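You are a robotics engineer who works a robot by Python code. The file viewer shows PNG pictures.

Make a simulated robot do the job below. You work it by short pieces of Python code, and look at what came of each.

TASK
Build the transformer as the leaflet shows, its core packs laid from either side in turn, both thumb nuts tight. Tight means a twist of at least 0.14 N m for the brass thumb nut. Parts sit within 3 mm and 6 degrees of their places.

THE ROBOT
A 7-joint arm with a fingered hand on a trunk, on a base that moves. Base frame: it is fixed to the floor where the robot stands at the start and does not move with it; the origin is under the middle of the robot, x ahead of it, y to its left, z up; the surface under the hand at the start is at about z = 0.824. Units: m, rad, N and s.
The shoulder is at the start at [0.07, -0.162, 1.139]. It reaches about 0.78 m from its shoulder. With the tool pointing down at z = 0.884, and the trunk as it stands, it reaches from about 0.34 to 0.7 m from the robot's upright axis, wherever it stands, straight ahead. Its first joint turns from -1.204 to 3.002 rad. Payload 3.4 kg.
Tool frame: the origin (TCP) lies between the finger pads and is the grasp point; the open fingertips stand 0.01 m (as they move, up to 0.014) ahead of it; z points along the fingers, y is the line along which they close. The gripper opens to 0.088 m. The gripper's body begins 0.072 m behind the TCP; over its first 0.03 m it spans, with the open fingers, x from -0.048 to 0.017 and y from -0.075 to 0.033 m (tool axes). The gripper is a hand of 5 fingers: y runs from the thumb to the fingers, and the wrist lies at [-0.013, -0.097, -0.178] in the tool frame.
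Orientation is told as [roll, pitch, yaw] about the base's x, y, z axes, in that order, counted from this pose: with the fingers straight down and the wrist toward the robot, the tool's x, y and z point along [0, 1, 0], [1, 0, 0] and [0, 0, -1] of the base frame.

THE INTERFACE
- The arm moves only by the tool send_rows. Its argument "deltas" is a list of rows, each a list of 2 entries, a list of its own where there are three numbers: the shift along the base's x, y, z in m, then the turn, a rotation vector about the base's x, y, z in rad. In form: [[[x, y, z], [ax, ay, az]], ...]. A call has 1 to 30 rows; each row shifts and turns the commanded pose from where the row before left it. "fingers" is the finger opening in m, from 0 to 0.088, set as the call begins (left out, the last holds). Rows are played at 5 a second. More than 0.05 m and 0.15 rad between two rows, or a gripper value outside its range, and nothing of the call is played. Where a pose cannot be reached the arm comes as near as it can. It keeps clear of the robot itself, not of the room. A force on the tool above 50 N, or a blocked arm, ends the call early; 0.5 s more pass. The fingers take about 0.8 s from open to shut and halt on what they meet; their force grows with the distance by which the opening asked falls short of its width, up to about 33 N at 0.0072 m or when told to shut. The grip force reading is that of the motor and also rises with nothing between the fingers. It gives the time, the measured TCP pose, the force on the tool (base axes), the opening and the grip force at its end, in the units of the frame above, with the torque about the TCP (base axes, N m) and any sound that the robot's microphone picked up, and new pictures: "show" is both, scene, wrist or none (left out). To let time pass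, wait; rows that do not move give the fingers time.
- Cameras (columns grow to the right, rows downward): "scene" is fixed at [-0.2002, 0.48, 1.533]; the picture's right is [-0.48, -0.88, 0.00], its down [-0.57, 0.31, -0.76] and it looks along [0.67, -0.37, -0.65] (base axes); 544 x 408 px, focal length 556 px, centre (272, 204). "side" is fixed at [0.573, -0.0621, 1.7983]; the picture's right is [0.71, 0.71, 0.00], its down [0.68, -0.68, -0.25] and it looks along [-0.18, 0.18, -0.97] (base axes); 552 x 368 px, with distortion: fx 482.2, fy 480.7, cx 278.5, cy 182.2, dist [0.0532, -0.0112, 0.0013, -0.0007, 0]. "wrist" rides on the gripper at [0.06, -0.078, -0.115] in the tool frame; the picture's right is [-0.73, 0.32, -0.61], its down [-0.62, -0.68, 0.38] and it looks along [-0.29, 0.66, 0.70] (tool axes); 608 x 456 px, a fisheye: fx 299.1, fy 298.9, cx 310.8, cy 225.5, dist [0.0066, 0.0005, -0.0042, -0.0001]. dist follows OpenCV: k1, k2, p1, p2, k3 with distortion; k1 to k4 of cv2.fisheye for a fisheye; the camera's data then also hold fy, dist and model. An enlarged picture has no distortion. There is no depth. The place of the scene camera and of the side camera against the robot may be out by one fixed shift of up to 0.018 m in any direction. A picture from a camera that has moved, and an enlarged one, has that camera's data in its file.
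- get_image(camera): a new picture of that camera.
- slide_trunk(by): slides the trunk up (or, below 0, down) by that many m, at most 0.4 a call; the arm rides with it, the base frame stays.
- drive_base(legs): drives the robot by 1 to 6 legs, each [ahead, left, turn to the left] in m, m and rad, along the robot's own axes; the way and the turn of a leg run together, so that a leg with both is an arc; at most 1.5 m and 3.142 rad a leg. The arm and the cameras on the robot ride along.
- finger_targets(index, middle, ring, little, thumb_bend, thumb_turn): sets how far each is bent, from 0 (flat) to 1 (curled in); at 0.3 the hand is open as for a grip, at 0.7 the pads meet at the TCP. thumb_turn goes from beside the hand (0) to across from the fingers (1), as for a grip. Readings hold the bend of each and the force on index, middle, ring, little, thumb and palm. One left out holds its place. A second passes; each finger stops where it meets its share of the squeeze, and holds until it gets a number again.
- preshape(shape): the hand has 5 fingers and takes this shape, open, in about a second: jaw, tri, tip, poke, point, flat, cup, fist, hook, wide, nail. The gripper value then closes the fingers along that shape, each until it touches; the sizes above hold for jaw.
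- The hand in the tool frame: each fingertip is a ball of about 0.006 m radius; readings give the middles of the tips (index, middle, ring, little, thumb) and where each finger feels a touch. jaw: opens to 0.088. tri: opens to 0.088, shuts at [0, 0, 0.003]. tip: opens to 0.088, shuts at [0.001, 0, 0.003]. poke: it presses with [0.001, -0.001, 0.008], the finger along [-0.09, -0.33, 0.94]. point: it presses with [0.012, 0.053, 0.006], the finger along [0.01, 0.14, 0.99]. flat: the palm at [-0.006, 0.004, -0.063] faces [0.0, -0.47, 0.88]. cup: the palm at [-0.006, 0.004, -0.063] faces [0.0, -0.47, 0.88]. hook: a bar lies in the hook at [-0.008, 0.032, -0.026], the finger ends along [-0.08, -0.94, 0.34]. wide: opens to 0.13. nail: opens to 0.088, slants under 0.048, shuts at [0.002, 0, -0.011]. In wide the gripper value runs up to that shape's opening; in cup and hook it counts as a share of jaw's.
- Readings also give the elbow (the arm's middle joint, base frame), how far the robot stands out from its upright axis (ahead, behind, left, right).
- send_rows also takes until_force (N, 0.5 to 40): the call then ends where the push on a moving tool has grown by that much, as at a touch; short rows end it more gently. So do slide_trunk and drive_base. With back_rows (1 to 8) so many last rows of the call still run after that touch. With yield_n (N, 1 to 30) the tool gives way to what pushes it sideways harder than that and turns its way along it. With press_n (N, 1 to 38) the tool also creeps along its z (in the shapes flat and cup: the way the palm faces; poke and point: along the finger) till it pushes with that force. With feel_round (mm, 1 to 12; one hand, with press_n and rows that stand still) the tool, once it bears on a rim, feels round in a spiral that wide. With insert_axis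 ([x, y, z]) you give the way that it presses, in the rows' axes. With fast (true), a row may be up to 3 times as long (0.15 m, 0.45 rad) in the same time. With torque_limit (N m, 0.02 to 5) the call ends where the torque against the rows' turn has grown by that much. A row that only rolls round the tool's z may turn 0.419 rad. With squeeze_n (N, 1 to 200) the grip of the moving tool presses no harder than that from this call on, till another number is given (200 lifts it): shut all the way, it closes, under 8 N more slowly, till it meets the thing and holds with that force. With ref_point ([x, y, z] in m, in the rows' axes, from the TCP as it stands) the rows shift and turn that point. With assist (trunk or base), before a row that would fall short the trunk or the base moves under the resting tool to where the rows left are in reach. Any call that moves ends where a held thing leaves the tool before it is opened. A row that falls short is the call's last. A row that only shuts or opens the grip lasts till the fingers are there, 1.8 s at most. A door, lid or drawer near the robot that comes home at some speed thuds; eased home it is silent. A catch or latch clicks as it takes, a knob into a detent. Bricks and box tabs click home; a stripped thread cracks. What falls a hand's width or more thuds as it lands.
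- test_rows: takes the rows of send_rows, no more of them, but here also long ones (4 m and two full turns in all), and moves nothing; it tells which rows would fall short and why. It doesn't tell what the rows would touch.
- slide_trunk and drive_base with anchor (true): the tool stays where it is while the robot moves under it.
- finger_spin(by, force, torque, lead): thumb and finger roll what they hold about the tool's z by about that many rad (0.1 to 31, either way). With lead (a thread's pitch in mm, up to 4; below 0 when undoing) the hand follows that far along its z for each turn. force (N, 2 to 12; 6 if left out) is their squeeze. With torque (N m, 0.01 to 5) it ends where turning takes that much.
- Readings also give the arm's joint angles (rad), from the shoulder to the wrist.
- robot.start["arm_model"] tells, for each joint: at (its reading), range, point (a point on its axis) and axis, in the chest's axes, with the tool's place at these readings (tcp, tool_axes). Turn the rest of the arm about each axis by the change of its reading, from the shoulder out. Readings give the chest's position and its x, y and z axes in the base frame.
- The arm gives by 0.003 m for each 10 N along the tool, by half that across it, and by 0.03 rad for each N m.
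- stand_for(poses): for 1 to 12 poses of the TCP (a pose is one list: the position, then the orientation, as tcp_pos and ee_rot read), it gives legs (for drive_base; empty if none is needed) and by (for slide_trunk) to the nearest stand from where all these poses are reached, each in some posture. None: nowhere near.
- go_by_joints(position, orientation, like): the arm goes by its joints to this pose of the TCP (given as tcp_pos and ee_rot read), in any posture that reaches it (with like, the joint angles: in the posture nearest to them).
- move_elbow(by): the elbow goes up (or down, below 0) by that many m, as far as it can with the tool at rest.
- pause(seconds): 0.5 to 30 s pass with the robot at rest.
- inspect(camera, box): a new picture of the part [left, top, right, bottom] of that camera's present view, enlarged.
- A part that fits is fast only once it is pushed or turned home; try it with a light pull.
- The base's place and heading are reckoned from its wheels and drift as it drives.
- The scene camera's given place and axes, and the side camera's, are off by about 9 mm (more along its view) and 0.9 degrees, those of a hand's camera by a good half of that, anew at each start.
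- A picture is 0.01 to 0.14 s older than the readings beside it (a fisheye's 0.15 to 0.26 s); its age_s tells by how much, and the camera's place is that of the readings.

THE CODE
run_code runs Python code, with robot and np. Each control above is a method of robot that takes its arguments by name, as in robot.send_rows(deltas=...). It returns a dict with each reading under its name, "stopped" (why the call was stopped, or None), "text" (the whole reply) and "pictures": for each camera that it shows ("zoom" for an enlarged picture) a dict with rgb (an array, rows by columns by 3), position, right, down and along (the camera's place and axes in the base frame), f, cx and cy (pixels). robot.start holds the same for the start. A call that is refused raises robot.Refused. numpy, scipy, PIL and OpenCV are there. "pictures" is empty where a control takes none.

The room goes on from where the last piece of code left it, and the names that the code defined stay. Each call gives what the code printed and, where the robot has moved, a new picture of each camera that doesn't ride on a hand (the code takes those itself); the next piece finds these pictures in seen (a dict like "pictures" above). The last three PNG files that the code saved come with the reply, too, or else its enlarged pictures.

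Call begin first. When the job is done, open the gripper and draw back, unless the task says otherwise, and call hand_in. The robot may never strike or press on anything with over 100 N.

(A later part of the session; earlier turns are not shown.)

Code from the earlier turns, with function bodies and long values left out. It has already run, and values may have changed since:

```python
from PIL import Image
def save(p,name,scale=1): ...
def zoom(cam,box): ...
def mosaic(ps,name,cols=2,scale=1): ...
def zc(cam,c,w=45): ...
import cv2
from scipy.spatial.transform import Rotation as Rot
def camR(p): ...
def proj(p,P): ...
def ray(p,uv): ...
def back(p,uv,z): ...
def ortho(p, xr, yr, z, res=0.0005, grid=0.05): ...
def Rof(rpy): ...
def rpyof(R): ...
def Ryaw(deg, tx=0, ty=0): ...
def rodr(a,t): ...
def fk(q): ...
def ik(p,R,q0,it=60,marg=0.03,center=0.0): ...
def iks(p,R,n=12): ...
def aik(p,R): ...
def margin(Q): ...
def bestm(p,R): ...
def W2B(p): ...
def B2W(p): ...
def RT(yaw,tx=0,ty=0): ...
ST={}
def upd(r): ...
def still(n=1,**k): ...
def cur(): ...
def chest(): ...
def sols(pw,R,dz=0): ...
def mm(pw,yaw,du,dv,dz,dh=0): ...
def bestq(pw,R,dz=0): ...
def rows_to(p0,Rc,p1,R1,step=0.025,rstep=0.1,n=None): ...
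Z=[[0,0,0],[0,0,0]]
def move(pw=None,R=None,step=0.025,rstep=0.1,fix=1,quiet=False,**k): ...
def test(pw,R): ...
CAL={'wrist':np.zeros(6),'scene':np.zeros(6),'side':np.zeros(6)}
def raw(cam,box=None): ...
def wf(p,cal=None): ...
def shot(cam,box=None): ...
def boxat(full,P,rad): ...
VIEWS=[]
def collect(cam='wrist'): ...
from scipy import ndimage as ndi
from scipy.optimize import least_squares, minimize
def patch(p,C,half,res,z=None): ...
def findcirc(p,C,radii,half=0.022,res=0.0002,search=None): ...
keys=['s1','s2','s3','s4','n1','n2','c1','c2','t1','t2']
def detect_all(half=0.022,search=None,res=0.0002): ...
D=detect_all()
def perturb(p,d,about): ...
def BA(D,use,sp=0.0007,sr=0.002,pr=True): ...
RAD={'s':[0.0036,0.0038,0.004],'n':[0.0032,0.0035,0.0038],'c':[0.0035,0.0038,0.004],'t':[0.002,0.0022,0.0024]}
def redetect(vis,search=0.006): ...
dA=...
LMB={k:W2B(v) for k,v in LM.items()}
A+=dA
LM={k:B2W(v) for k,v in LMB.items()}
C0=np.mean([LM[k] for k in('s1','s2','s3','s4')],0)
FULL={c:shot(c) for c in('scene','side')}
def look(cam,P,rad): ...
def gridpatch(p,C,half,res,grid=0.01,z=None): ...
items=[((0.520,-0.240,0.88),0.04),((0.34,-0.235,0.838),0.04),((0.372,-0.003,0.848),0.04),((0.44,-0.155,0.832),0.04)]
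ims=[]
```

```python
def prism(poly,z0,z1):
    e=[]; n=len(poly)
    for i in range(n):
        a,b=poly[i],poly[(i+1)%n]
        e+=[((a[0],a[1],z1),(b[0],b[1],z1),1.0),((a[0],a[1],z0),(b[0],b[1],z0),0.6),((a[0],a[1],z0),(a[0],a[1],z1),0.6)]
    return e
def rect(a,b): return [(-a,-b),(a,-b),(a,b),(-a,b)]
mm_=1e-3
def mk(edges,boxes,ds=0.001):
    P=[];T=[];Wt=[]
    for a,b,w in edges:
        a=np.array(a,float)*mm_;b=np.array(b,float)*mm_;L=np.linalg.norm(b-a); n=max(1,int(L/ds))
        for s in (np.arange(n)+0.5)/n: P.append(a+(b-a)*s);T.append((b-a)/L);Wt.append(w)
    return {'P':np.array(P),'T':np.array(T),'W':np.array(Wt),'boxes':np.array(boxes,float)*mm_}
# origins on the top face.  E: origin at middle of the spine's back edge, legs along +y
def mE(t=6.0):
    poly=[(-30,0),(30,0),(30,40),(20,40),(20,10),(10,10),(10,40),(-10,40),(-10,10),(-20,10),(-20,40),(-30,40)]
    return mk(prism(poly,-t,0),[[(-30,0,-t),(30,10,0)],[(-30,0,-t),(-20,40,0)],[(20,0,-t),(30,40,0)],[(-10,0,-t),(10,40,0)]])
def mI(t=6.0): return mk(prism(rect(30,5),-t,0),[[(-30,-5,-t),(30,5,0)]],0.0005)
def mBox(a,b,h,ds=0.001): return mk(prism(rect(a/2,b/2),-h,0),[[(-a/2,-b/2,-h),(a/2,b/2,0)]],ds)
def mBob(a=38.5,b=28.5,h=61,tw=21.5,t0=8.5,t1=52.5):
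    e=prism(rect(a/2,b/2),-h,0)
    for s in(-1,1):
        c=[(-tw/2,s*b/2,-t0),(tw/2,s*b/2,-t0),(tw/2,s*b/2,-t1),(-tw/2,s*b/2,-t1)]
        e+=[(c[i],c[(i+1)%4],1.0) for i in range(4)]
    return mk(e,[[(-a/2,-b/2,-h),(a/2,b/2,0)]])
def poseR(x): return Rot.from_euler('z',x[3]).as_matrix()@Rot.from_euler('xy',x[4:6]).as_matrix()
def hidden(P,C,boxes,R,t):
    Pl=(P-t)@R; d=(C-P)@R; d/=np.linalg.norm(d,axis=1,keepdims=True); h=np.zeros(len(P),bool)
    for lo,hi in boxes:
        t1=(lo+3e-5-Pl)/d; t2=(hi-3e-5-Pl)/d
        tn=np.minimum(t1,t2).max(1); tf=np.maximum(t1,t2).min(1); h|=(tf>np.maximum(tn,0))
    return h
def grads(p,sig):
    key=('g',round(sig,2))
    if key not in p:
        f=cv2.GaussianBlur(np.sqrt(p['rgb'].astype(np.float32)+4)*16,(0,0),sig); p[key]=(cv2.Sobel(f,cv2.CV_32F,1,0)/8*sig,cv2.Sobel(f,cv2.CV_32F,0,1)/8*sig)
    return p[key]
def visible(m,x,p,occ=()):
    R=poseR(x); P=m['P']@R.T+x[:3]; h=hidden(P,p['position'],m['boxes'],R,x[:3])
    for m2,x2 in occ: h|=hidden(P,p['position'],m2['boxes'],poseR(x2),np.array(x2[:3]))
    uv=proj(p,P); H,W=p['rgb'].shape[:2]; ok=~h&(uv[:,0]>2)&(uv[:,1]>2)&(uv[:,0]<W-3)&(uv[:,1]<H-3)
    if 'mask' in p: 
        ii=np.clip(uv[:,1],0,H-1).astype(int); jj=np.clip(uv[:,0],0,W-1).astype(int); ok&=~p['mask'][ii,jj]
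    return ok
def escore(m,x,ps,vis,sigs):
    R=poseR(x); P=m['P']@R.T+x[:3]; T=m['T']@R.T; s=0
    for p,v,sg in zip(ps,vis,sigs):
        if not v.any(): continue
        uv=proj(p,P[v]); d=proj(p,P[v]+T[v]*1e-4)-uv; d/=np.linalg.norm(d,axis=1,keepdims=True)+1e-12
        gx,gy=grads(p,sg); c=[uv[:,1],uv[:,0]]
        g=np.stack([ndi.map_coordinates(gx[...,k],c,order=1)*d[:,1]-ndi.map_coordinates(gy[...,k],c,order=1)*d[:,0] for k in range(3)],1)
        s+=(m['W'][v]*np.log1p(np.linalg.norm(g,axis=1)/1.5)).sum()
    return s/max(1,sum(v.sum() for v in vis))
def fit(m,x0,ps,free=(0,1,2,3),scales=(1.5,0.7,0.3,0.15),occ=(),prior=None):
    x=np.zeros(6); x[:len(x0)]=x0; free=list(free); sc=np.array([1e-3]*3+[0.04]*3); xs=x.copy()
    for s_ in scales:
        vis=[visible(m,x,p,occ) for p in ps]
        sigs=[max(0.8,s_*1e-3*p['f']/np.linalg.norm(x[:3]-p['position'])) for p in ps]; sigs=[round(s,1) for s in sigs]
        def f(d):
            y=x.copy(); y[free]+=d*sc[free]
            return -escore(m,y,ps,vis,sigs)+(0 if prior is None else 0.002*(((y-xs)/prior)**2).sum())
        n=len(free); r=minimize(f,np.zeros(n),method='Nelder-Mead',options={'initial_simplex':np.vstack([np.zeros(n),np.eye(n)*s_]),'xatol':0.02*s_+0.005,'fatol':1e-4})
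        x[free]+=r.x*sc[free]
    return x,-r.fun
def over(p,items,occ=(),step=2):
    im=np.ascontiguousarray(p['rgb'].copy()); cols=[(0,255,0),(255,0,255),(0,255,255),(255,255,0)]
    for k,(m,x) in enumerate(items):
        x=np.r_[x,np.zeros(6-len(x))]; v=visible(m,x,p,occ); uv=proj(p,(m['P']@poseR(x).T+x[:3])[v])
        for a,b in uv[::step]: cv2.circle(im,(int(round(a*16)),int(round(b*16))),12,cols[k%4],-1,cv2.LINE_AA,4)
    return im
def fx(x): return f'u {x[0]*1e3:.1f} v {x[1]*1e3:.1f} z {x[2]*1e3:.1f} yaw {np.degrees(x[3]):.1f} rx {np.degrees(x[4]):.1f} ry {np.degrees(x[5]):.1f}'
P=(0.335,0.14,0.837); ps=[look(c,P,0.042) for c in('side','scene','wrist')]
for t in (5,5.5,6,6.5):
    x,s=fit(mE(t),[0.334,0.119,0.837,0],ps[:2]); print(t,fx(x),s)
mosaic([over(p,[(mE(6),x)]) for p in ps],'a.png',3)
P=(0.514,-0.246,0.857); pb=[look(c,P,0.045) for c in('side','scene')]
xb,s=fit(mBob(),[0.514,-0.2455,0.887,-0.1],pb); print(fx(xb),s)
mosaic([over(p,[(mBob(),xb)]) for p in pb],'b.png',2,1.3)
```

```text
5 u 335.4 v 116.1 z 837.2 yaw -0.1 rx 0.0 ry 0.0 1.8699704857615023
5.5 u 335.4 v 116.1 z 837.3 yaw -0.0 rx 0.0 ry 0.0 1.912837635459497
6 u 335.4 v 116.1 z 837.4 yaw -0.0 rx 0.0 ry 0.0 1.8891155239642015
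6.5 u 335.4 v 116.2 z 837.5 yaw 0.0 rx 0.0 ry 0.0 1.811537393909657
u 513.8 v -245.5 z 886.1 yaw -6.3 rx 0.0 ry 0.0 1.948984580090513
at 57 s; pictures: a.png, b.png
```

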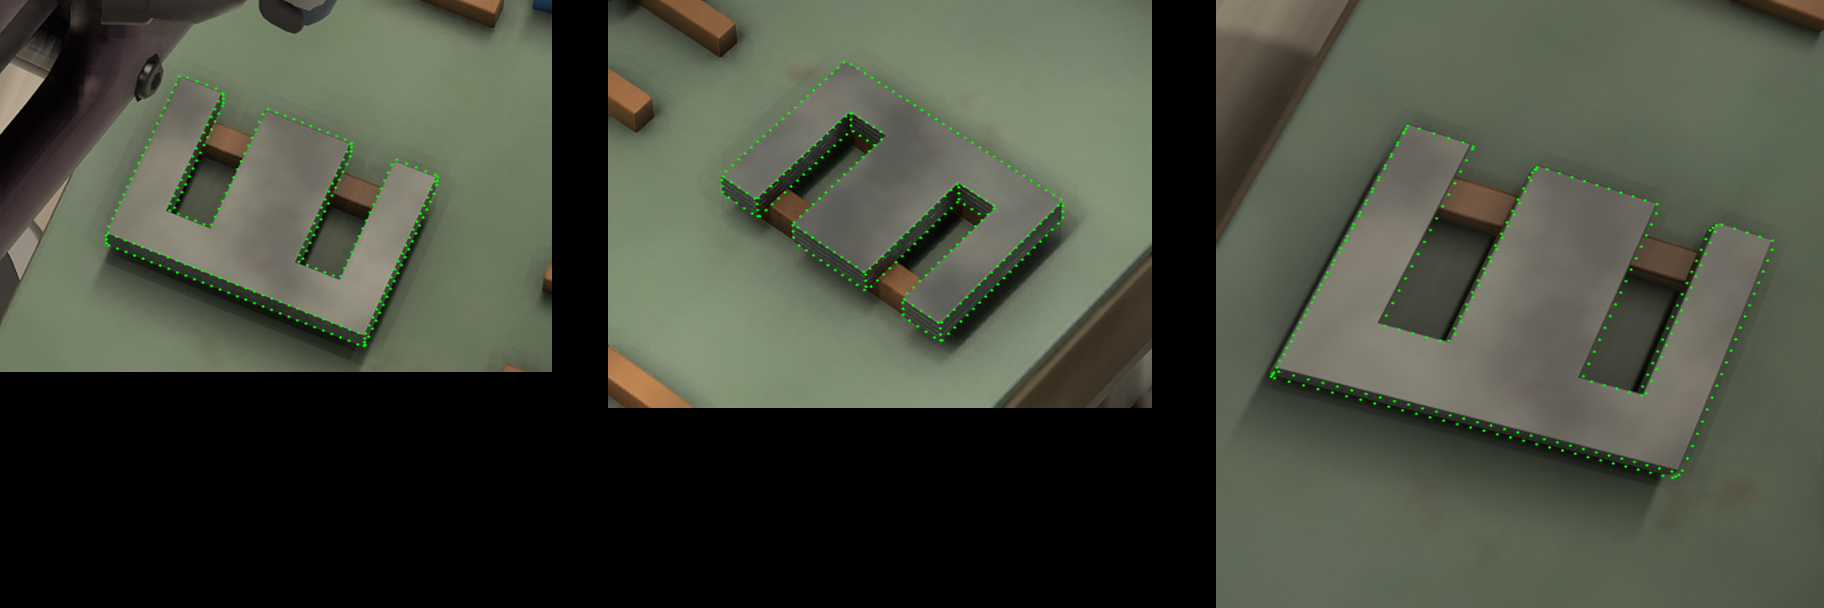

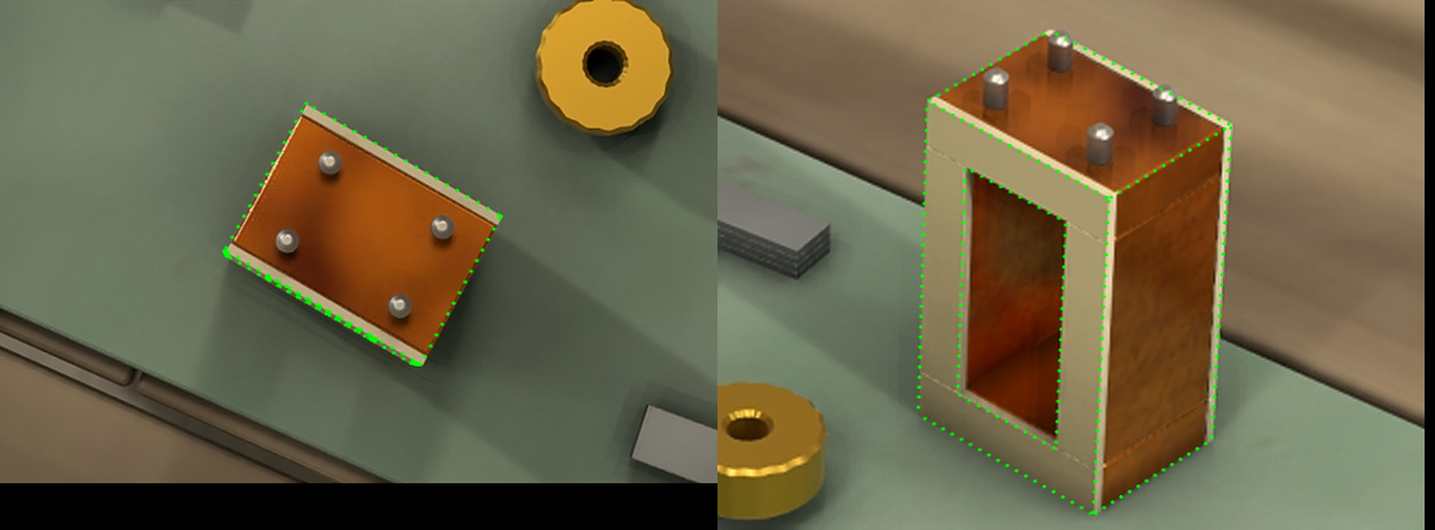

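```python
def fitdims(mf,d0,x,ps,steps=(0.6,0.3,0.15),free=(0,1,2,3)):
    d=np.array(d0,float); x=x.copy()
    for st in steps:
        sigs=[round(max(0.8,st*0.5e-3*p['f']/np.linalg.norm(x[:3]-p['position'])),1) for p in ps]
        def sc(d):
            m=mf(*d); return escore(m,x,ps,[visible(m,x,p) for p in ps],sigs)
        for i in range(len(d)):
            c=[]
            for k in(-2,-1,0,1,2):
                e=d.copy(); e[i]+=k*st; c.append(sc(e))
            d[i]+=(np.argmax(c)-2)*st
        x,s=fit(mf(*d),x,ps,free=free,scales=(st*0.5,))
    return d,x,s
d,xb,s=fitdims(mBob,[38.5,28.5,60,21.5,9.5,52],xb,pb,steps=(0.6,0.3,0.3,0.15,0.1)); print(d,fx(xb),s); BOBD=d
d,x,s=fitdims(mE,[5.5],x,ps[:2],steps=(0.2,0.1,0.05)); print(d,fx(x))
ME=mE(5.6); MI=mI(5.6)
r_=np.radians
PARTS={'E1':(ME,[0.340,-0.255,0.837,0]),'E2':(ME,[0.349,-0.165,0.838,r_(2)]),'E3':(ME,[0.509,-0.042,0.837,r_(180)]),
 'E4':(ME,[0.411,0.102,0.838,r_(-103)]),'E5':(ME,x),'E6':(ME,[0.415,0.197,0.837,0]),'E7':(ME,[0.496,0.197,0.837,0]),
 'I1':(MI,[0.349,-0.082,0.831,r_(-11)]),'I2':(MI,[0.515,-0.153,0.831,r_(6)]),'I3':(MI,[0.605,-0.249,0.831,r_(4)]),
 'I4':(MI,[0.509,0.024,0.837,0]),'I5':(MI,[0.508,0.067,0.837,0]),'I6':(MI,[0.502,0.108,0.837,0]),'I7':(MI,[0.51,0.146,0.837,r_(-4)])}
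im=ortho(FULL['side'],(0.28,0.68),(-0.29,0.3),0.835,0.0005,0.05)
for k,(m,x0) in PARTS.items():
    x0=np.r_[x0,np.zeros(6-len(x0))]; P=m['P']@poseR(x0).T+x0[:3]
    for a in P[::3]: cv2.circle(im,(int((0.3-a[1])/0.0005),int((0.68-a[0])/0.0005)),0,(0,255,0),-1)
Image.fromarray(im).save('a.png')
```

```text
[38.5  28.4  61.2  21.5   8.45 50.5 ] u 513.8 v -245.5 z 886.1 yaw -6.2 rx 0.0 ry 0.0 1.9904537696201892
[5.65] u 335.4 v 116.1 z 837.3 yaw -0.0 rx 0.0 ry 0.0
at 57 s; pictures: a.png
```

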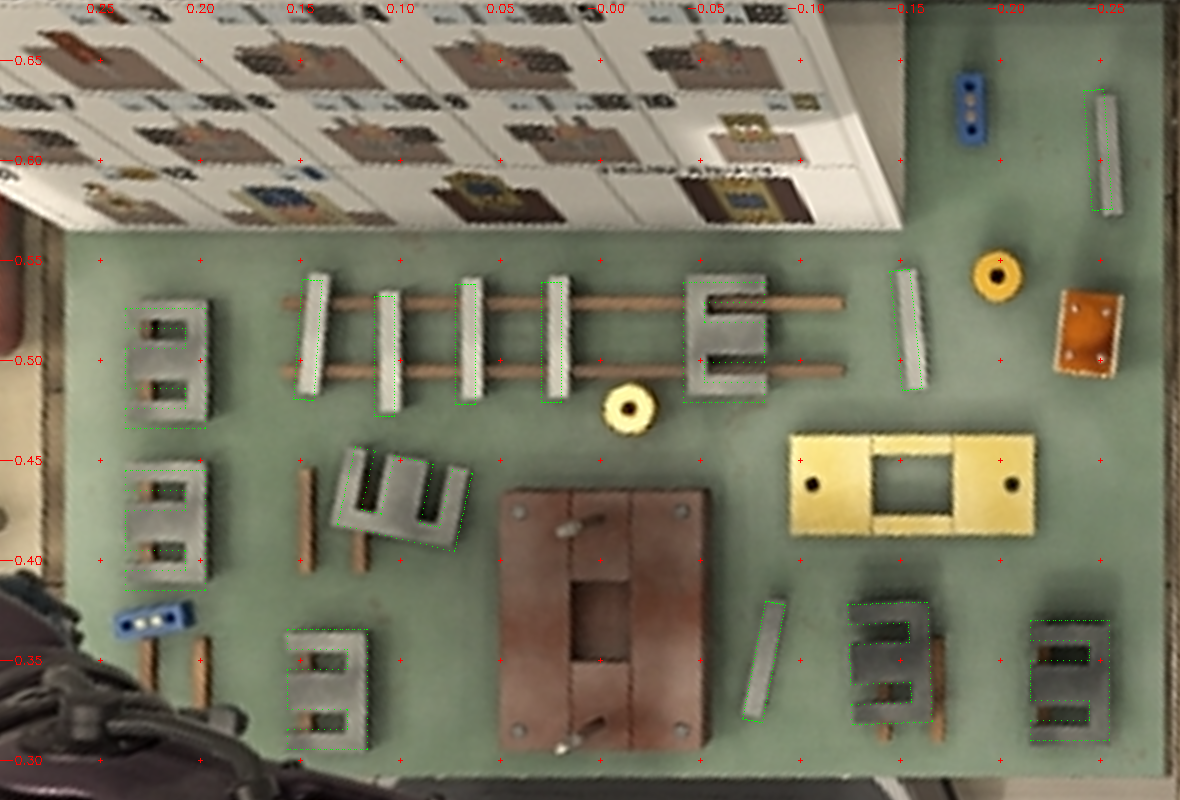

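```python
MB=mBob(*BOBD)
MBL=mBox(35,12,12,0.0005)
def mClamp(t=7.0):
    return mk(prism(rect(62,25),-t,0)+prism(rect(20.5,15.3),-t,0),[[(-62,-25,-t),(-20.5,25,0)],[(20.5,-25,-t),(62,25,0)],[(-62,-25,-t),(62,-15.3,0)],[(-62,15.3,-t),(62,25,0)]])
PARTS['I3']=(MI,[0.603,-0.254,0.831,r_(4)]); PARTS['E7']=(ME,[0.499,0.197,0.837,0]); PARTS['E6']=(ME,[0.418,0.197,0.837,0])
PARTS['B1']=(MBL,[0.370,0.222,0.838,r_(-79)]); PARTS['B2']=(MBL,[0.626,-0.185,0.838,r_(0)]); PARTS['C']=(mClamp(),[0.438,-0.156,0.832,r_(90)])
POSE={'bob':xb}; ims=[]; PS={}
for k,(m,x0) in PARTS.items():
    x0=np.r_[x0,np.zeros(6-len(x0))]; c=(m['P']@poseR(x0).T+x0[:3]).mean(0)
    cams=['side'] if k=='B2' else ['side','scene']
    ps=[look(cm,c,0.07 if k=='C' else 0.03 if k[0]=='B' else 0.04) for cm in cams]; PS[k]=ps
    free=(0,1,2,3,4,5) if k in('E2','E4') else (0,1,3) if k=='B2' else (0,1,2,3)
    x,s=fit(m,x0,ps,free=free,scales=(2.5,1.5,0.7,0.3,0.15)); POSE[k]=x; print(k,fx(x),round(s,2))
    ims+=[cv2.resize(over(p,[(m,x)]),(300,210),interpolation=cv2.INTER_AREA) for p in ps]
mosaic(ims,'a.png',6)
```

```text
E1 u 338.6 v -254.8 z 837.3 yaw -0.1 rx 0.0 ry 0.0 1.53
E2 u 351.3 v -165.9 z 837.4 yaw 2.2 rx -0.1 ry -0.1 1.85
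E3 u 513.7 v -44.0 z 837.3 yaw 180.8 rx 0.0 ry 0.0 2.14
E4 u 413.2 v 103.9 z 835.1 yaw -101.3 rx -1.9 ry 7.6 1.98
E5 u 335.4 v 116.1 z 837.1 yaw -0.0 rx 0.0 ry 0.0 1.91
E6 u 420.7 v 196.1 z 837.1 yaw -0.0 rx 0.0 ry 0.0 1.91
E7 u 501.3 v 195.3 z 837.0 yaw -0.1 rx 0.0 ry 0.0 1.93
I1 u 351.9 v -81.6 z 830.2 yaw -12.3 rx 0.0 ry 0.0 1.83
I2 u 516.6 v -155.7 z 830.5 yaw 5.6 rx 0.0 ry 0.0 1.86
I3 u 603.8 v -254.6 z 830.6 yaw 3.5 rx 0.0 ry 0.0 1.97
I4 u 512.8 v 19.8 z 837.1 yaw -0.0 rx 0.0 ry 0.0 2.27
I5 u 512.0 v 63.1 z 837.1 yaw 0.3 rx 0.0 ry 0.0 2.21
I6 u 505.6 v 104.0 z 837.1 yaw 0.4 rx 0.0 ry 0.0 2.21
I7 u 514.5 v 142.1 z 836.9 yaw -5.3 rx 0.0 ry 0.0 2.19
B1 u 370.7 v 224.8 z 837.4 yaw -80.0 rx 0.0 ry 0.0 1.31
B2 u 627.8 v -185.6 z 838.0 yaw 2.6 rx 0.0 ry 0.0 1.2
C u 438.4 v -155.8 z 832.5 yaw 90.1 rx 0.0 ry 0.0 1.98
at 57 s; pictures: a.png
```

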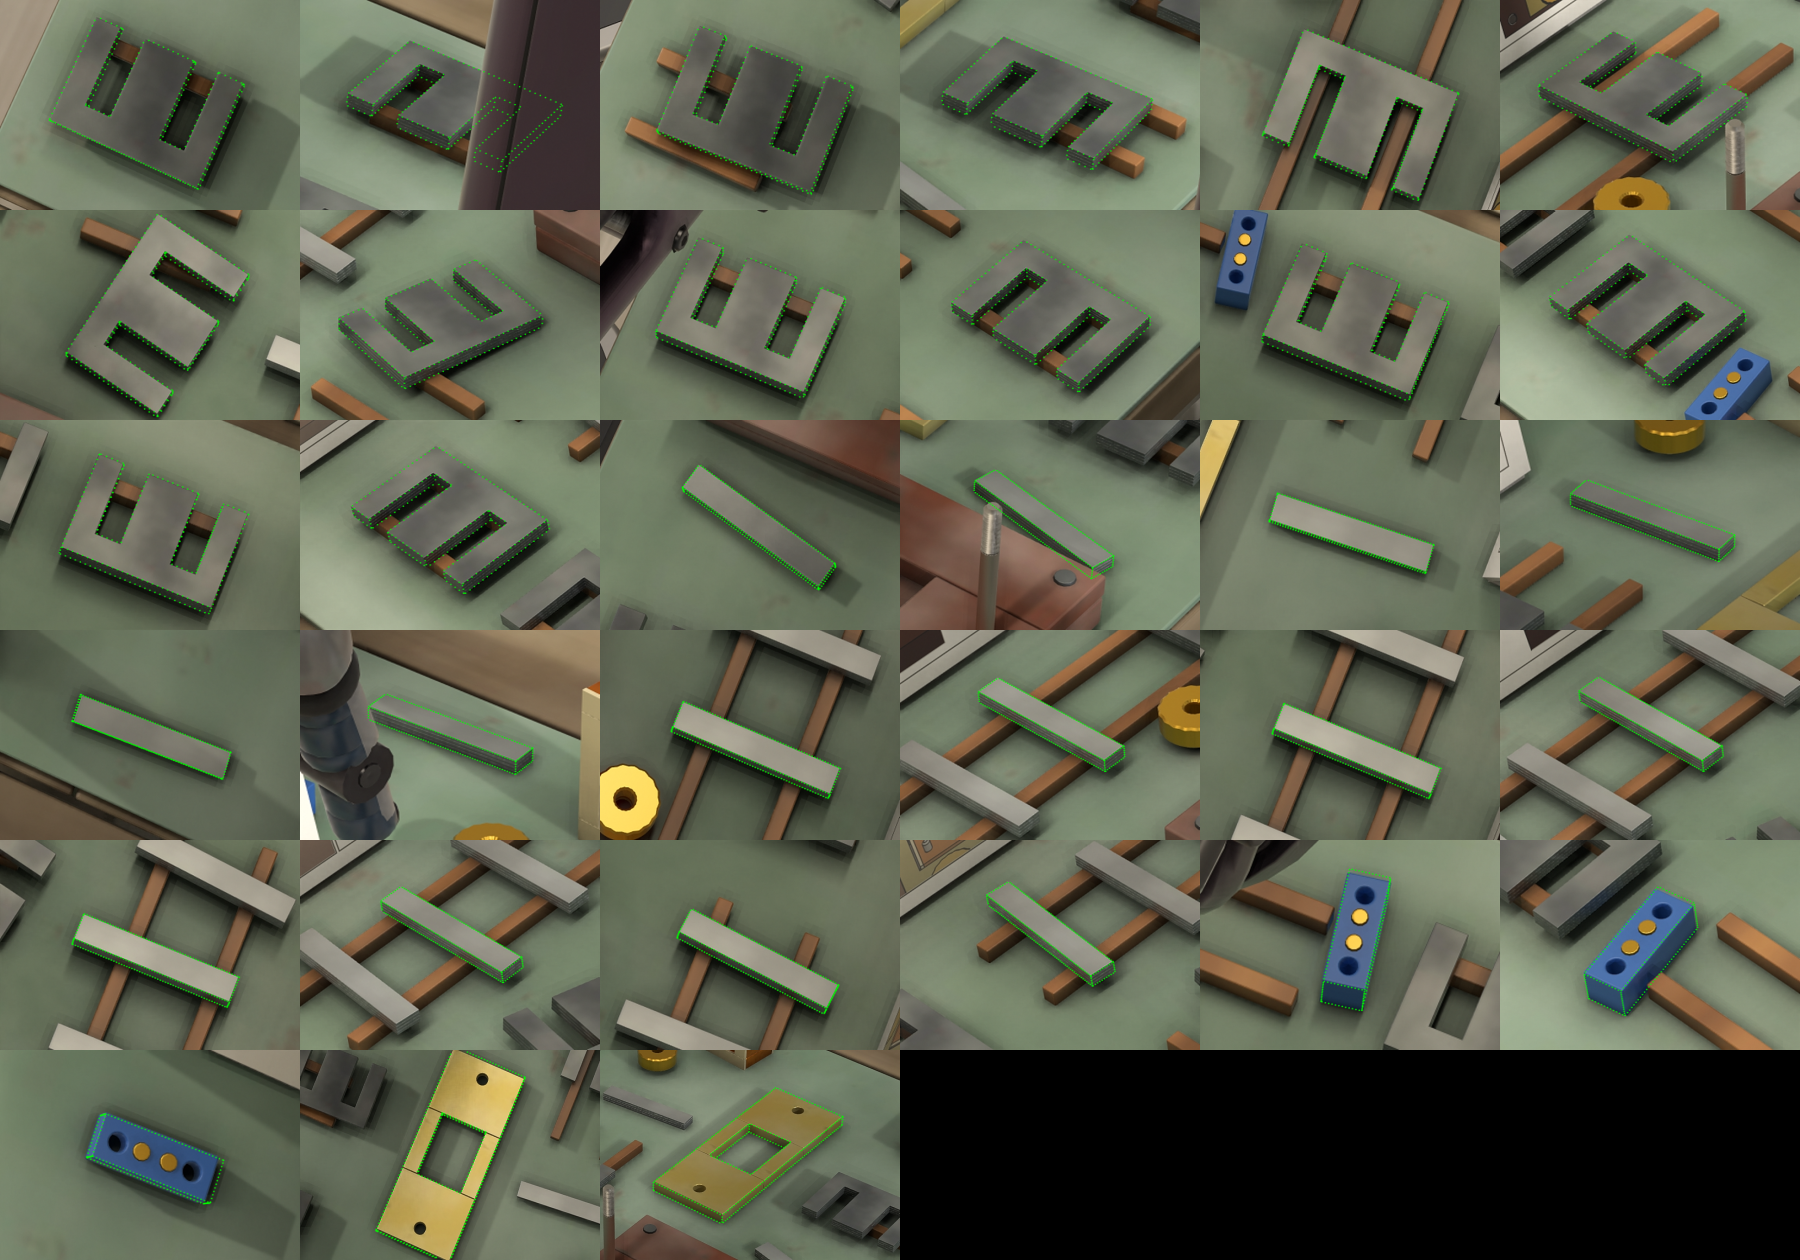

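```python
move((0.40,0.0,0.97),RT(80),fix=0); still(3)
def wloc(ks=('s2','s3','s4'),show=False):
    F=shot('wrist'); A_=[];b=[]; ims=[]
    for k in ks:
        p=shot('wrist',boxat(F,LM[k],0.02)); P,r,s,im=findcirc(p,LM[k],RAD[k[0]][-1:],0.01,0.0001,0.005); ims.append(im)
        d=ray(p,proj(p,P))[0]; M=np.eye(3)-np.outer(d,d); A_.append(M); b.append(M@(LM[k]-p['position']))
    if show: mosaic(ims,'a.png',len(ims))
    return np.linalg.lstsq(np.vstack(A_),np.concatenate(b),rcond=None)[0]
def rel(d,n=1,hold=2,rv=(0,0,0),**k):
    r=upd(robot.send_rows(deltas=[[list(map(float,W2B(d)/n)),list(map(float,W2B(rv)/n))]]*n+[Z]*hold,**k))
    if r['stopped']: print('STOPPED:',r['stopped'])
    return r
cmd=np.array([0.40,0,0.97])
for d in [(0,0,0),(0,0,0),(1,0,0),(1,0,0),(-1,0,0),(-1,0,0),(0,0.5,0),(0,0.5,0),(0,-1,0),(0,0,-1),(0,0,1),(10,0,0),(-10,0,0)]:
    rel(np.array(d)*1e-3,hold=3); cmd+=np.array(d)*1e-3; p=B2W(cur()[0]); e=wloc(('s1','s2','s4'),True)
    print(d,'read-cmd',((p-cmd)*1e3).round(2),'cam-cmd',((p+e-cmd)*1e3).round(2),np.degrees(B2W(Rot.from_matrix(cur()[1]@RT(80).T).as_rotvec())).round(2))
```

```text
at [ 0.4013 -0.0007  0.9702] err mm [ 1.3 -0.7  0.2] deg [ 0.27  0.19 -0.19] q [ 1.64  1.04 -2.07  2.05  1.8  -0.6  -0.66] F [ 0.1 -0.5 -0.3]
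(0, 0, 0) read-cmd [ 1.37 -0.8   0.  ] cam-cmd [ 2.35 -1.15  1.4 ] [ 0.27  0.19 -0.19]
(0, 0, 0) read-cmd [ 1.37 -0.8   0.  ] cam-cmd [ 2.33 -1.16  1.35] [ 0.27  0.19 -0.19]
(1, 0, 0) read-cmd [ 0.37 -0.8   0.  ] cam-cmd [ 1.34 -1.15  1.4 ] [ 0.27  0.19 -0.19]
(1, 0, 0) read-cmd [ 0.83 -0.08 -0.1 ] cam-cmd [ 1.78  0.61 -1.16] [ 0.27  0.19 -0.19]
(-1, 0, 0) read-cmd [-0.    1.28  0.3 ] cam-cmd [0.46 1.52 0.1 ] [ 0.27  0.19 -0.19]
(-1, 0, 0) read-cmd [1.   0.74 0.7 ] cam-cmd [1.49 0.3  2.19] [ 0.27  0.19 -0.19]
(0, 0.5, 0) read-cmd [1.06 0.65 0.7 ] cam-cmd [ 1.64 -0.51  1.76] [ 0.27  0.19 -0.19]
(0, 0.5, 0) read-cmd [-0.47  0.1  -0.3 ] cam-cmd [-0.76 -0.44 -1.2 ] [ 0.27  0.19 -0.19]
(0, -1, 0) read-cmd [-1.02  0.78 -0.4 ] cam-cmd [-1.95  0.56 -0.38] [ 0.27  0.19 -0.19]
(0, 0, -1) read-cmd [-0.98  0.87  0.8 ] cam-cmd [-1.12  1.77  0.62] [ 0.27  0.19 -0.19]
(0, 0, 1) read-cmd [ 0.32  0.36 -0.5 ] cam-cmd [ 0.16 -0.35 -0.92] [ 0.27  0.19 -0.19]
(10, 0, 0) read-cmd [-1.25  2.46  0.7 ] cam-cmd [0.81 2.92 0.09] [ 0.27  0.19 -0.19]
(-10, 0, 0) read-cmd [ 0.68 -0.1  -0.6 ] cam-cmd [ 0.37 -0.   -0.72] [ 0.27  0.19 -0.19]
at 71 s; pictures: scene, side, a.png
```

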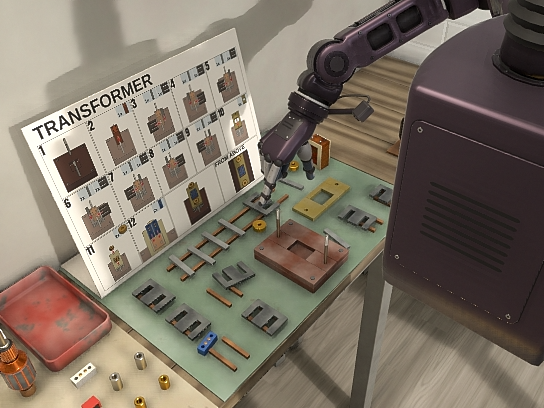

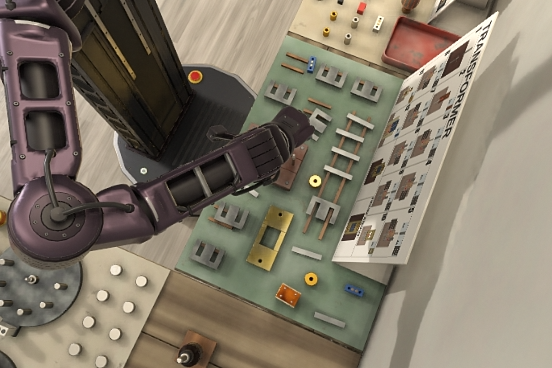

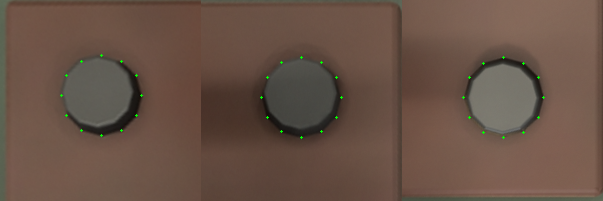

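```python
Fs=FULL['scene']; tp=B2W(cur()[0]); bx=boxat(Fs,tp+[0,0,0.03],0.04)
def handimg(): return cv2.cvtColor(shot('scene',bx)['rgb'],cv2.COLOR_RGB2GRAY).astype(np.float32)
ref=handimg(); z=shot('scene',bx); save(z,'a.png'); sc=np.linalg.norm(tp-z['position'])/z['f']*1e3
print('right',z['right'],'down',z['down'],sc)
cmd0=cmd.copy()
for d in [(0,0,0),(1,0,0),(1,0,0),(-1,0,0),(-1,0,0),(0,0.5,0),(0,0.5,0),(0,-1,0),(0,0,-1),(0,0,1),(5,0,0),(-5,0,0)]:
    rel(np.array(d)*1e-3,hold=3); cmd+=np.array(d)*1e-3; p=B2W(cur()[0]); F=shot('wrist'); e=wloc(('s1','s2','s4'))
    if not any(d): c0=F['position']+e; g0=F['position']
    print(d,'read-cmd',((p-cmd)*1e3).round(2),'given-cmd',((F['position']-g0-cmd+cmd0)*1e3).round(2),'true cam-cmd',((F['position']+e-c0-cmd+cmd0)*1e3).round(2),ST['joint angles'])
```

```text
right [-0.7681 -0.6401 -0.0168] down [-0.4043  0.5052 -0.7625] 0.19105888991616415
(0, 0, 0) read-cmd [ 0.7  -0.32 -0.6 ] given-cmd [0. 0. 0.] true cam-cmd [0. 0. 0.] [1.613, 1.044, -2.066, 2.053, 1.777, -0.583, -0.648]
(1, 0, 0) read-cmd [ 0.02 -0.34  0.  ] given-cmd [-1.07  1.21 -0.2 ] true cam-cmd [-0.52  0.94  0.79] [1.614, 1.042, -2.065, 2.051, 1.778, -0.585, -0.648]
(1, 0, 0) read-cmd [-0.2   0.86  0.3 ] given-cmd [-0.48  1.98  0.  ] true cam-cmd [0.27 1.09 1.04] [1.613, 1.038, -2.061, 2.046, 1.784, -0.586, -0.653]
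(-1, 0, 0) read-cmd [-0.2  0.5 -0.6] given-cmd [0.05 0.77 0.5 ] true cam-cmd [-0.09  0.58  0.47] [1.611, 1.042, -2.063, 2.051, 1.778, -0.585, -0.649]
(-1, 0, 0) read-cmd [-0.25  0.26  1.  ] given-cmd [-0.68  1.01  0.4 ] true cam-cmd [-0.43  0.34  1.22] [1.614, 1.045, -2.065, 2.058, 1.773, -0.585, -0.644]
(0, 0.5, 0) read-cmd [-0.02  0.64  0.9 ] given-cmd [-1.11  1.33  0.6 ] true cam-cmd [0.09 0.46 0.73] [1.613, 1.044, -2.063, 2.054, 1.775, -0.585, -0.644]
(0, 0.5, 0) read-cmd [ 1.63  1.64 -0.6 ] given-cmd [-0.67  2.26 -2.1 ] true cam-cmd [0.22 0.26 0.03] [1.611, 1.04, -2.063, 2.054, 1.772, -0.583, -0.639]
(0, -1, 0) read-cmd [0.22 0.94 1.3 ] given-cmd [-0.07  1.74  2.3 ] true cam-cmd [0.65 1.02 1.13] [1.613, 1.042, -2.061, 2.051, 1.777, -0.586, -0.648]
(0, 0, -1) read-cmd [ 1.05 -0.24 -0.2 ] given-cmd [-0.89  1.31  0.  ] true cam-cmd [-0.39  0.85  0.16] [1.607, 1.042, -2.063, 2.051, 1.773, -0.583, -0.646]
(0, 0, 1) read-cmd [-0.35  0.3  -0.9 ] given-cmd [-0.47  0.18 -0.5 ] true cam-cmd [-0.09  0.36 -0.14] [1.609, 1.044, -2.061, 2.053, 1.775, -0.585, -0.648]
(5, 0, 0) read-cmd [1.96 0.9  1.3 ] given-cmd [-1.04  1.36  0.6 ] true cam-cmd [0.18 0.82 1.05] [1.606, 1.035, -2.051, 2.033, 1.794, -0.593, -0.663]
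(-5, 0, 0) read-cmd [0.38 0.23 0.8 ] given-cmd [1.04 1.31 0.7 ] true cam-cmd [0.98 0.71 0.73] [1.607, 1.042, -2.056, 2.049, 1.777, -0.588, -0.648]
at 82 s; pictures: scene, side, a.png
```

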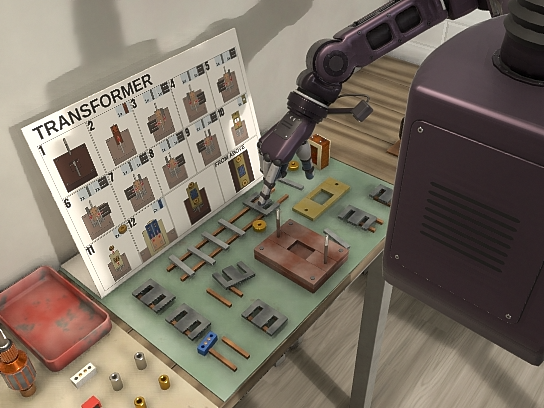

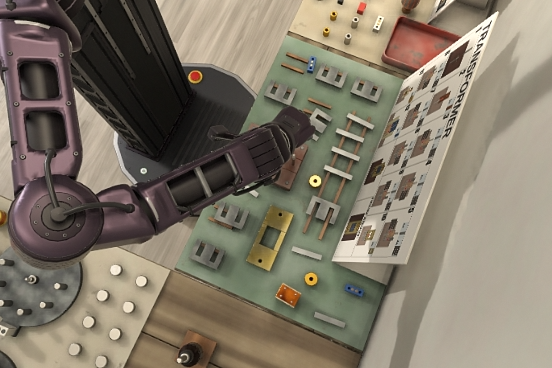

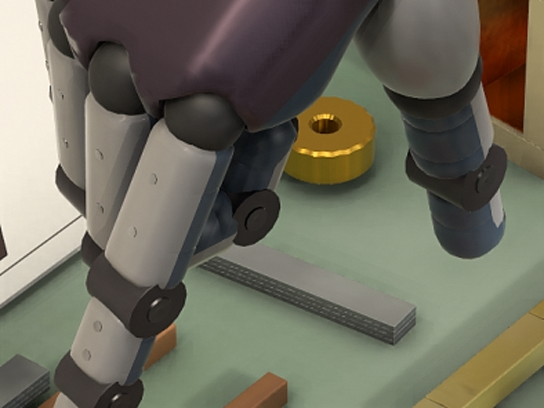

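```python
class K: pass
K.p=W2B(cmd+[0.0003,0.0004,0.0002]); K.R=RT(80); K.vp=0.3**2; K.vr=0.15**2; K.last=None; K.lastR=None
def kreset():
    K.p,K.R=cur(); K.vp=0.8**2; K.vr=0.17**2; K.last,K.lastR=cur()
def kupd():
    p,R=cur()
    if np.linalg.norm(p-K.p)>0.005 or np.linalg.norm(Rot.from_matrix(R@K.R.T).as_rotvec())>0.03:
        print('  (reading far from command by',(B2W(p-K.p)*1e3).round(1),np.degrees(B2W(Rot.from_matrix(R@K.R.T).as_rotvec())).round(1),')'); return
    if np.linalg.norm(ST['wrist_force'])>3.5: return
    if K.last is None or np.linalg.norm(p-K.last)>0.0004:
        g=K.vp/(K.vp+0.8**2); K.p=K.p+g*(p-K.p); K.vp=(1-g)*K.vp+0.08**2
    if K.lastR is None or np.linalg.norm(Rot.from_matrix(R@K.lastR.T).as_rotvec())>0.0025:
        g=K.vr/(K.vr+0.18**2); K.R=Rot.from_rotvec(g*Rot.from_matrix(R@K.R.T).as_rotvec()).as_matrix()@K.R; K.vr=(1-g)*K.vr+0.02**2
    K.last,K.lastR=p,R
LOG=[]
def send(rows,free=True,**k):
    r=upd(robot.send_rows(deltas=rows,**k)); LOG.append(r['text'])
    odd=[l for l in r['text'].split('\n') if any(w in l.lower() for w in('sound','click','thud','short','crack','heard','left the'))]
    if odd: print('  NOTE',odd)
    if r['stopped'] or 'press_n' in k or 'yield_n' in k or any('short' in l for l in odd):
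        if r['stopped']: print('  STOPPED:',r['stopped'])
        kreset()
    else:
        for d,rv in rows: K.p=K.p+np.array(d); K.R=Rot.from_rotvec(rv).as_matrix()@K.R
        if free: kupd()
    return r
def here(): return B2W(K.p)
def force(): return B2W(ST.get('mean force',ST['wrist_force']))
def stat():
    p,R=cur(); print('cmd',(here()*1e3).round(1),'read',(B2W(p)*1e3).round(1),'F',force().round(1),'w',round(ST['grip_width']*1e3,1),'gf',ST['grasp_force'],'q',np.round(ST['joint angles'],2),'trunk',round(ST['chest position'][2],3))
def move(pw=None,R=None,step=0.025,rstep=0.1,hold=0,quiet=True,**k):
    p1=K.p if pw is None else W2B(pw); R1=K.R if R is None else R
    while True:
        rows=rows_to(K.p,K.R,p1,R1,step,rstep); last=len(rows)+hold<=30
        r=send(rows+[Z]*hold if last else rows[:max(1,min(30,len(rows)-1))],**k)
        if r['stopped'] or last: break
    if not quiet: stat()
    return r
def rel(d,step=0.025,hold=2,rv=(0,0,0),**k):
    return move(here()+np.array(d,float),Rot.from_rotvec(W2B(rv)).as_matrix()@K.R,step=step,hold=hold,**k)
def still(n=2,**k): return send([Z]*n,**k)
def test(pw,R,frm=None):
    return robot.test_rows(deltas=rows_to(K.p,K.R,W2B(pw),R,0.05,0.15)[:30])['text']
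def tips():
    return B2W(K.p+np.array(ST['fingertips'])@K.R.T)
r=move((0.372,-0.042,0.93),RT(0),fingers=0.06,hold=2,quiet=False)
print(tips())
save(shot('wrist'),'c.png',1.5)
```

```text
cmd [371.9 -42.  930.1] read [371.5 -41.8 930.8] F [-0.   0.3  0.2] w 58.7 gf 0.3 q [ 1.11  1.13 -1.81  2.44  0.26 -1.27  1.59] trunk 1.266
[[ 0.4074 -0.0419  0.9272]
 [ 0.3692 -0.0505  0.9693]
 [ 0.3662 -0.0624  0.976 ]
 [ 0.3649 -0.0731  0.9811]
 [ 0.3346 -0.042   0.9282]]
at 85 s; pictures: scene, side, c.png
```

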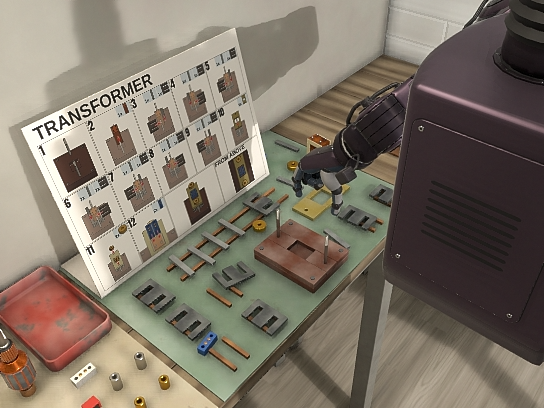

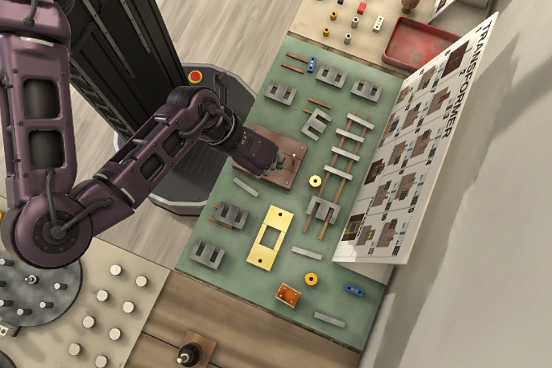

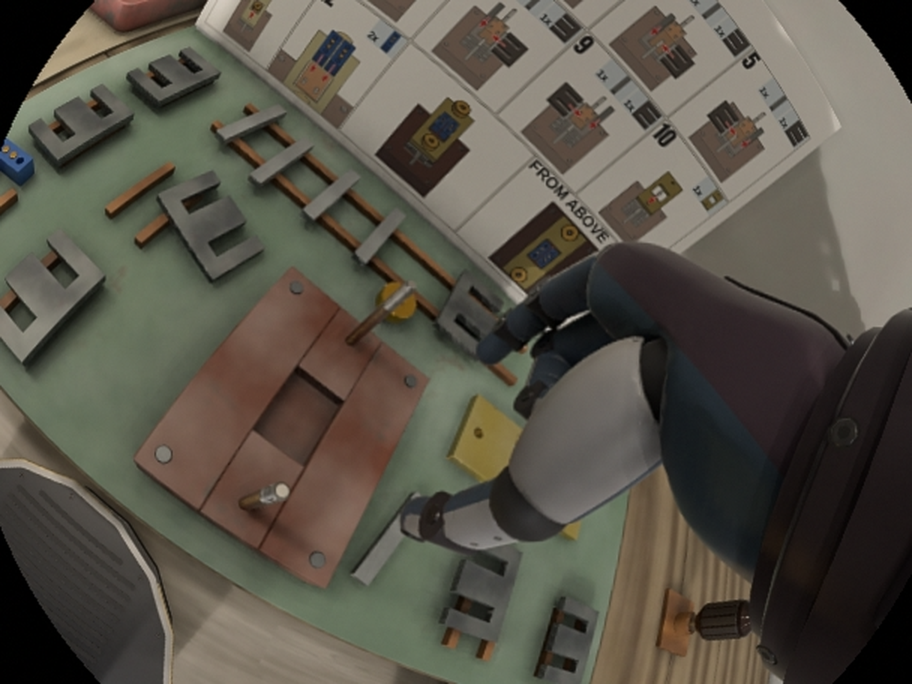

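```python
move((0.372,-0.040,0.863),hold=2,quiet=False)
for i in range(9):
    rel((0,0,-0.001),hold=3); print((here()*1e3).round(1),force().round(2),ST['finger forces'],(tips()[[0,4],2]*1e3).round(1))
    if force()[2]>1.5: break
print(LOG[-1])
T=tips()
def dots(p,Ps,rad=0.006,im=None):
    im=np.ascontiguousarray(p['rgb'].copy()) if im is None else im
    for P in Ps:
        uv=proj(p,P)[0]; d=P-p['position']; d/=np.linalg.norm(d); a=np.cross(d,[0,0,1.]); a/=np.linalg.norm(a); b=np.cross(d,a)
        for t in np.linspace(0,2*np.pi,24,endpoint=False):
            q=proj(p,P+rad*(a*np.cos(t)+b*np.sin(t)))[0]; cv2.circle(im,(int(q[0]),int(q[1])),1,(0,255,0),-1)
    return im
ims=[dots(look(c,T[i],0.025),T[[0,4]]) for i in(0,4) for c in('scene','side','wrist')]
mosaic(ims,'a.png',3,0.8)
```

```text
cmd [371.7 -40.1 863.1] read [369.5 -40.9 864. ] F [ 0.2  0.1 -0.4] w 58.7 gf 0.1 q [ 0.94  1.04 -1.83  2.26  0.07 -1.17  1.66] trunk 1.266
[371.7 -40.  862.2] [0.08 0.4  0.04] [0.0, 0.0, 0.0, 0.0, 0.1, 0.0] [859.3 860.3]
[371.6 -40.  861.3] [ 0.01 -0.01  0.41] [0.0, 0.0, 0.0, 0.0, 0.1, 0.0] [858.4 859.4]
[371.6 -39.9 860.3] [ 0.06  0.29 -0.2 ] [0.0, 0.1, 0.1, 0.0, 0.0, 0.0] [857.4 858.4]
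[371.4 -39.8 859.4] [ 0.2  -0.09 -0.11] [0.0, 0.0, 0.0, 0.0, 0.0, 0.0] [856.5 857.5]
[371.4 -39.9 858.4] [0.06 0.28 0.02] [0.0, 0.0, 0.1, 0.1, 0.1, 0.1] [855.4 856.5]
[371.4 -39.9 857.4] [ 0.13  0.37 -0.05] [0.1, 0.0, 0.0, 0.1, 0.1, 0.1] [854.4 855.5]
[371.4 -39.9 856.5] [-0.32  0.02  2.84] [3.0, 0.0, 0.0, 0.0, 0.0, 0.0] [853.5 854.6]
time: 92.7
tcp_pos: [0.3608, 0.0969, 0.8575]
ee_rot: [0.002, 0.001, 0.371]
wrist_force: [-0.6, 0.3, 3.2]
mean force: [-0.3, -0.1, 2.84]
moment: [0.02, -0.08, 0.02]
grip_width: 0.0586
grasp_force: 0.1
shape: tip
bend: [0.42, 0.93, 0.95, 0.96, 0.44, 0.99]
finger forces: [3.0, 0.0, 0.0, 0.0, 0.0, 0.0]
fingertips: [[0.0001, 0.0355, 0.0029], [-0.0084, -0.0028, -0.0392], [-0.0203, -0.0058, -0.0459], [-0.031, -0.0071, -0.0511], [0.0, -0.0373, 0.0019]]
touch: [[0.0016, 0.0395, 0.0096], -, -, -, -]
joint angles: [0.927, 1.03, -1.831, 2.231, 0.058, -1.164, 1.663]
elbow: [0.2992, -0.1832, 1.1493]
joints allow a turn about the tool's z of: [0.175, -1.047]
trunk travel left (down, up): [-0.752, 0.188]
robot x, y, heading: [-0.0445, 0.1373, 0.353]
stands out: [0.413, 0.261, 0.261, 0.479]
chest position: [-0.0391, 0.1303, 1.2664]
chest axes: [[0.94, 0.3411, 0.0001], [-0.3411, 0.94, 0.0017], [0.0005, -0.0017, 1.0]]
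at 93 s; pictures: scene, side, a.png
```

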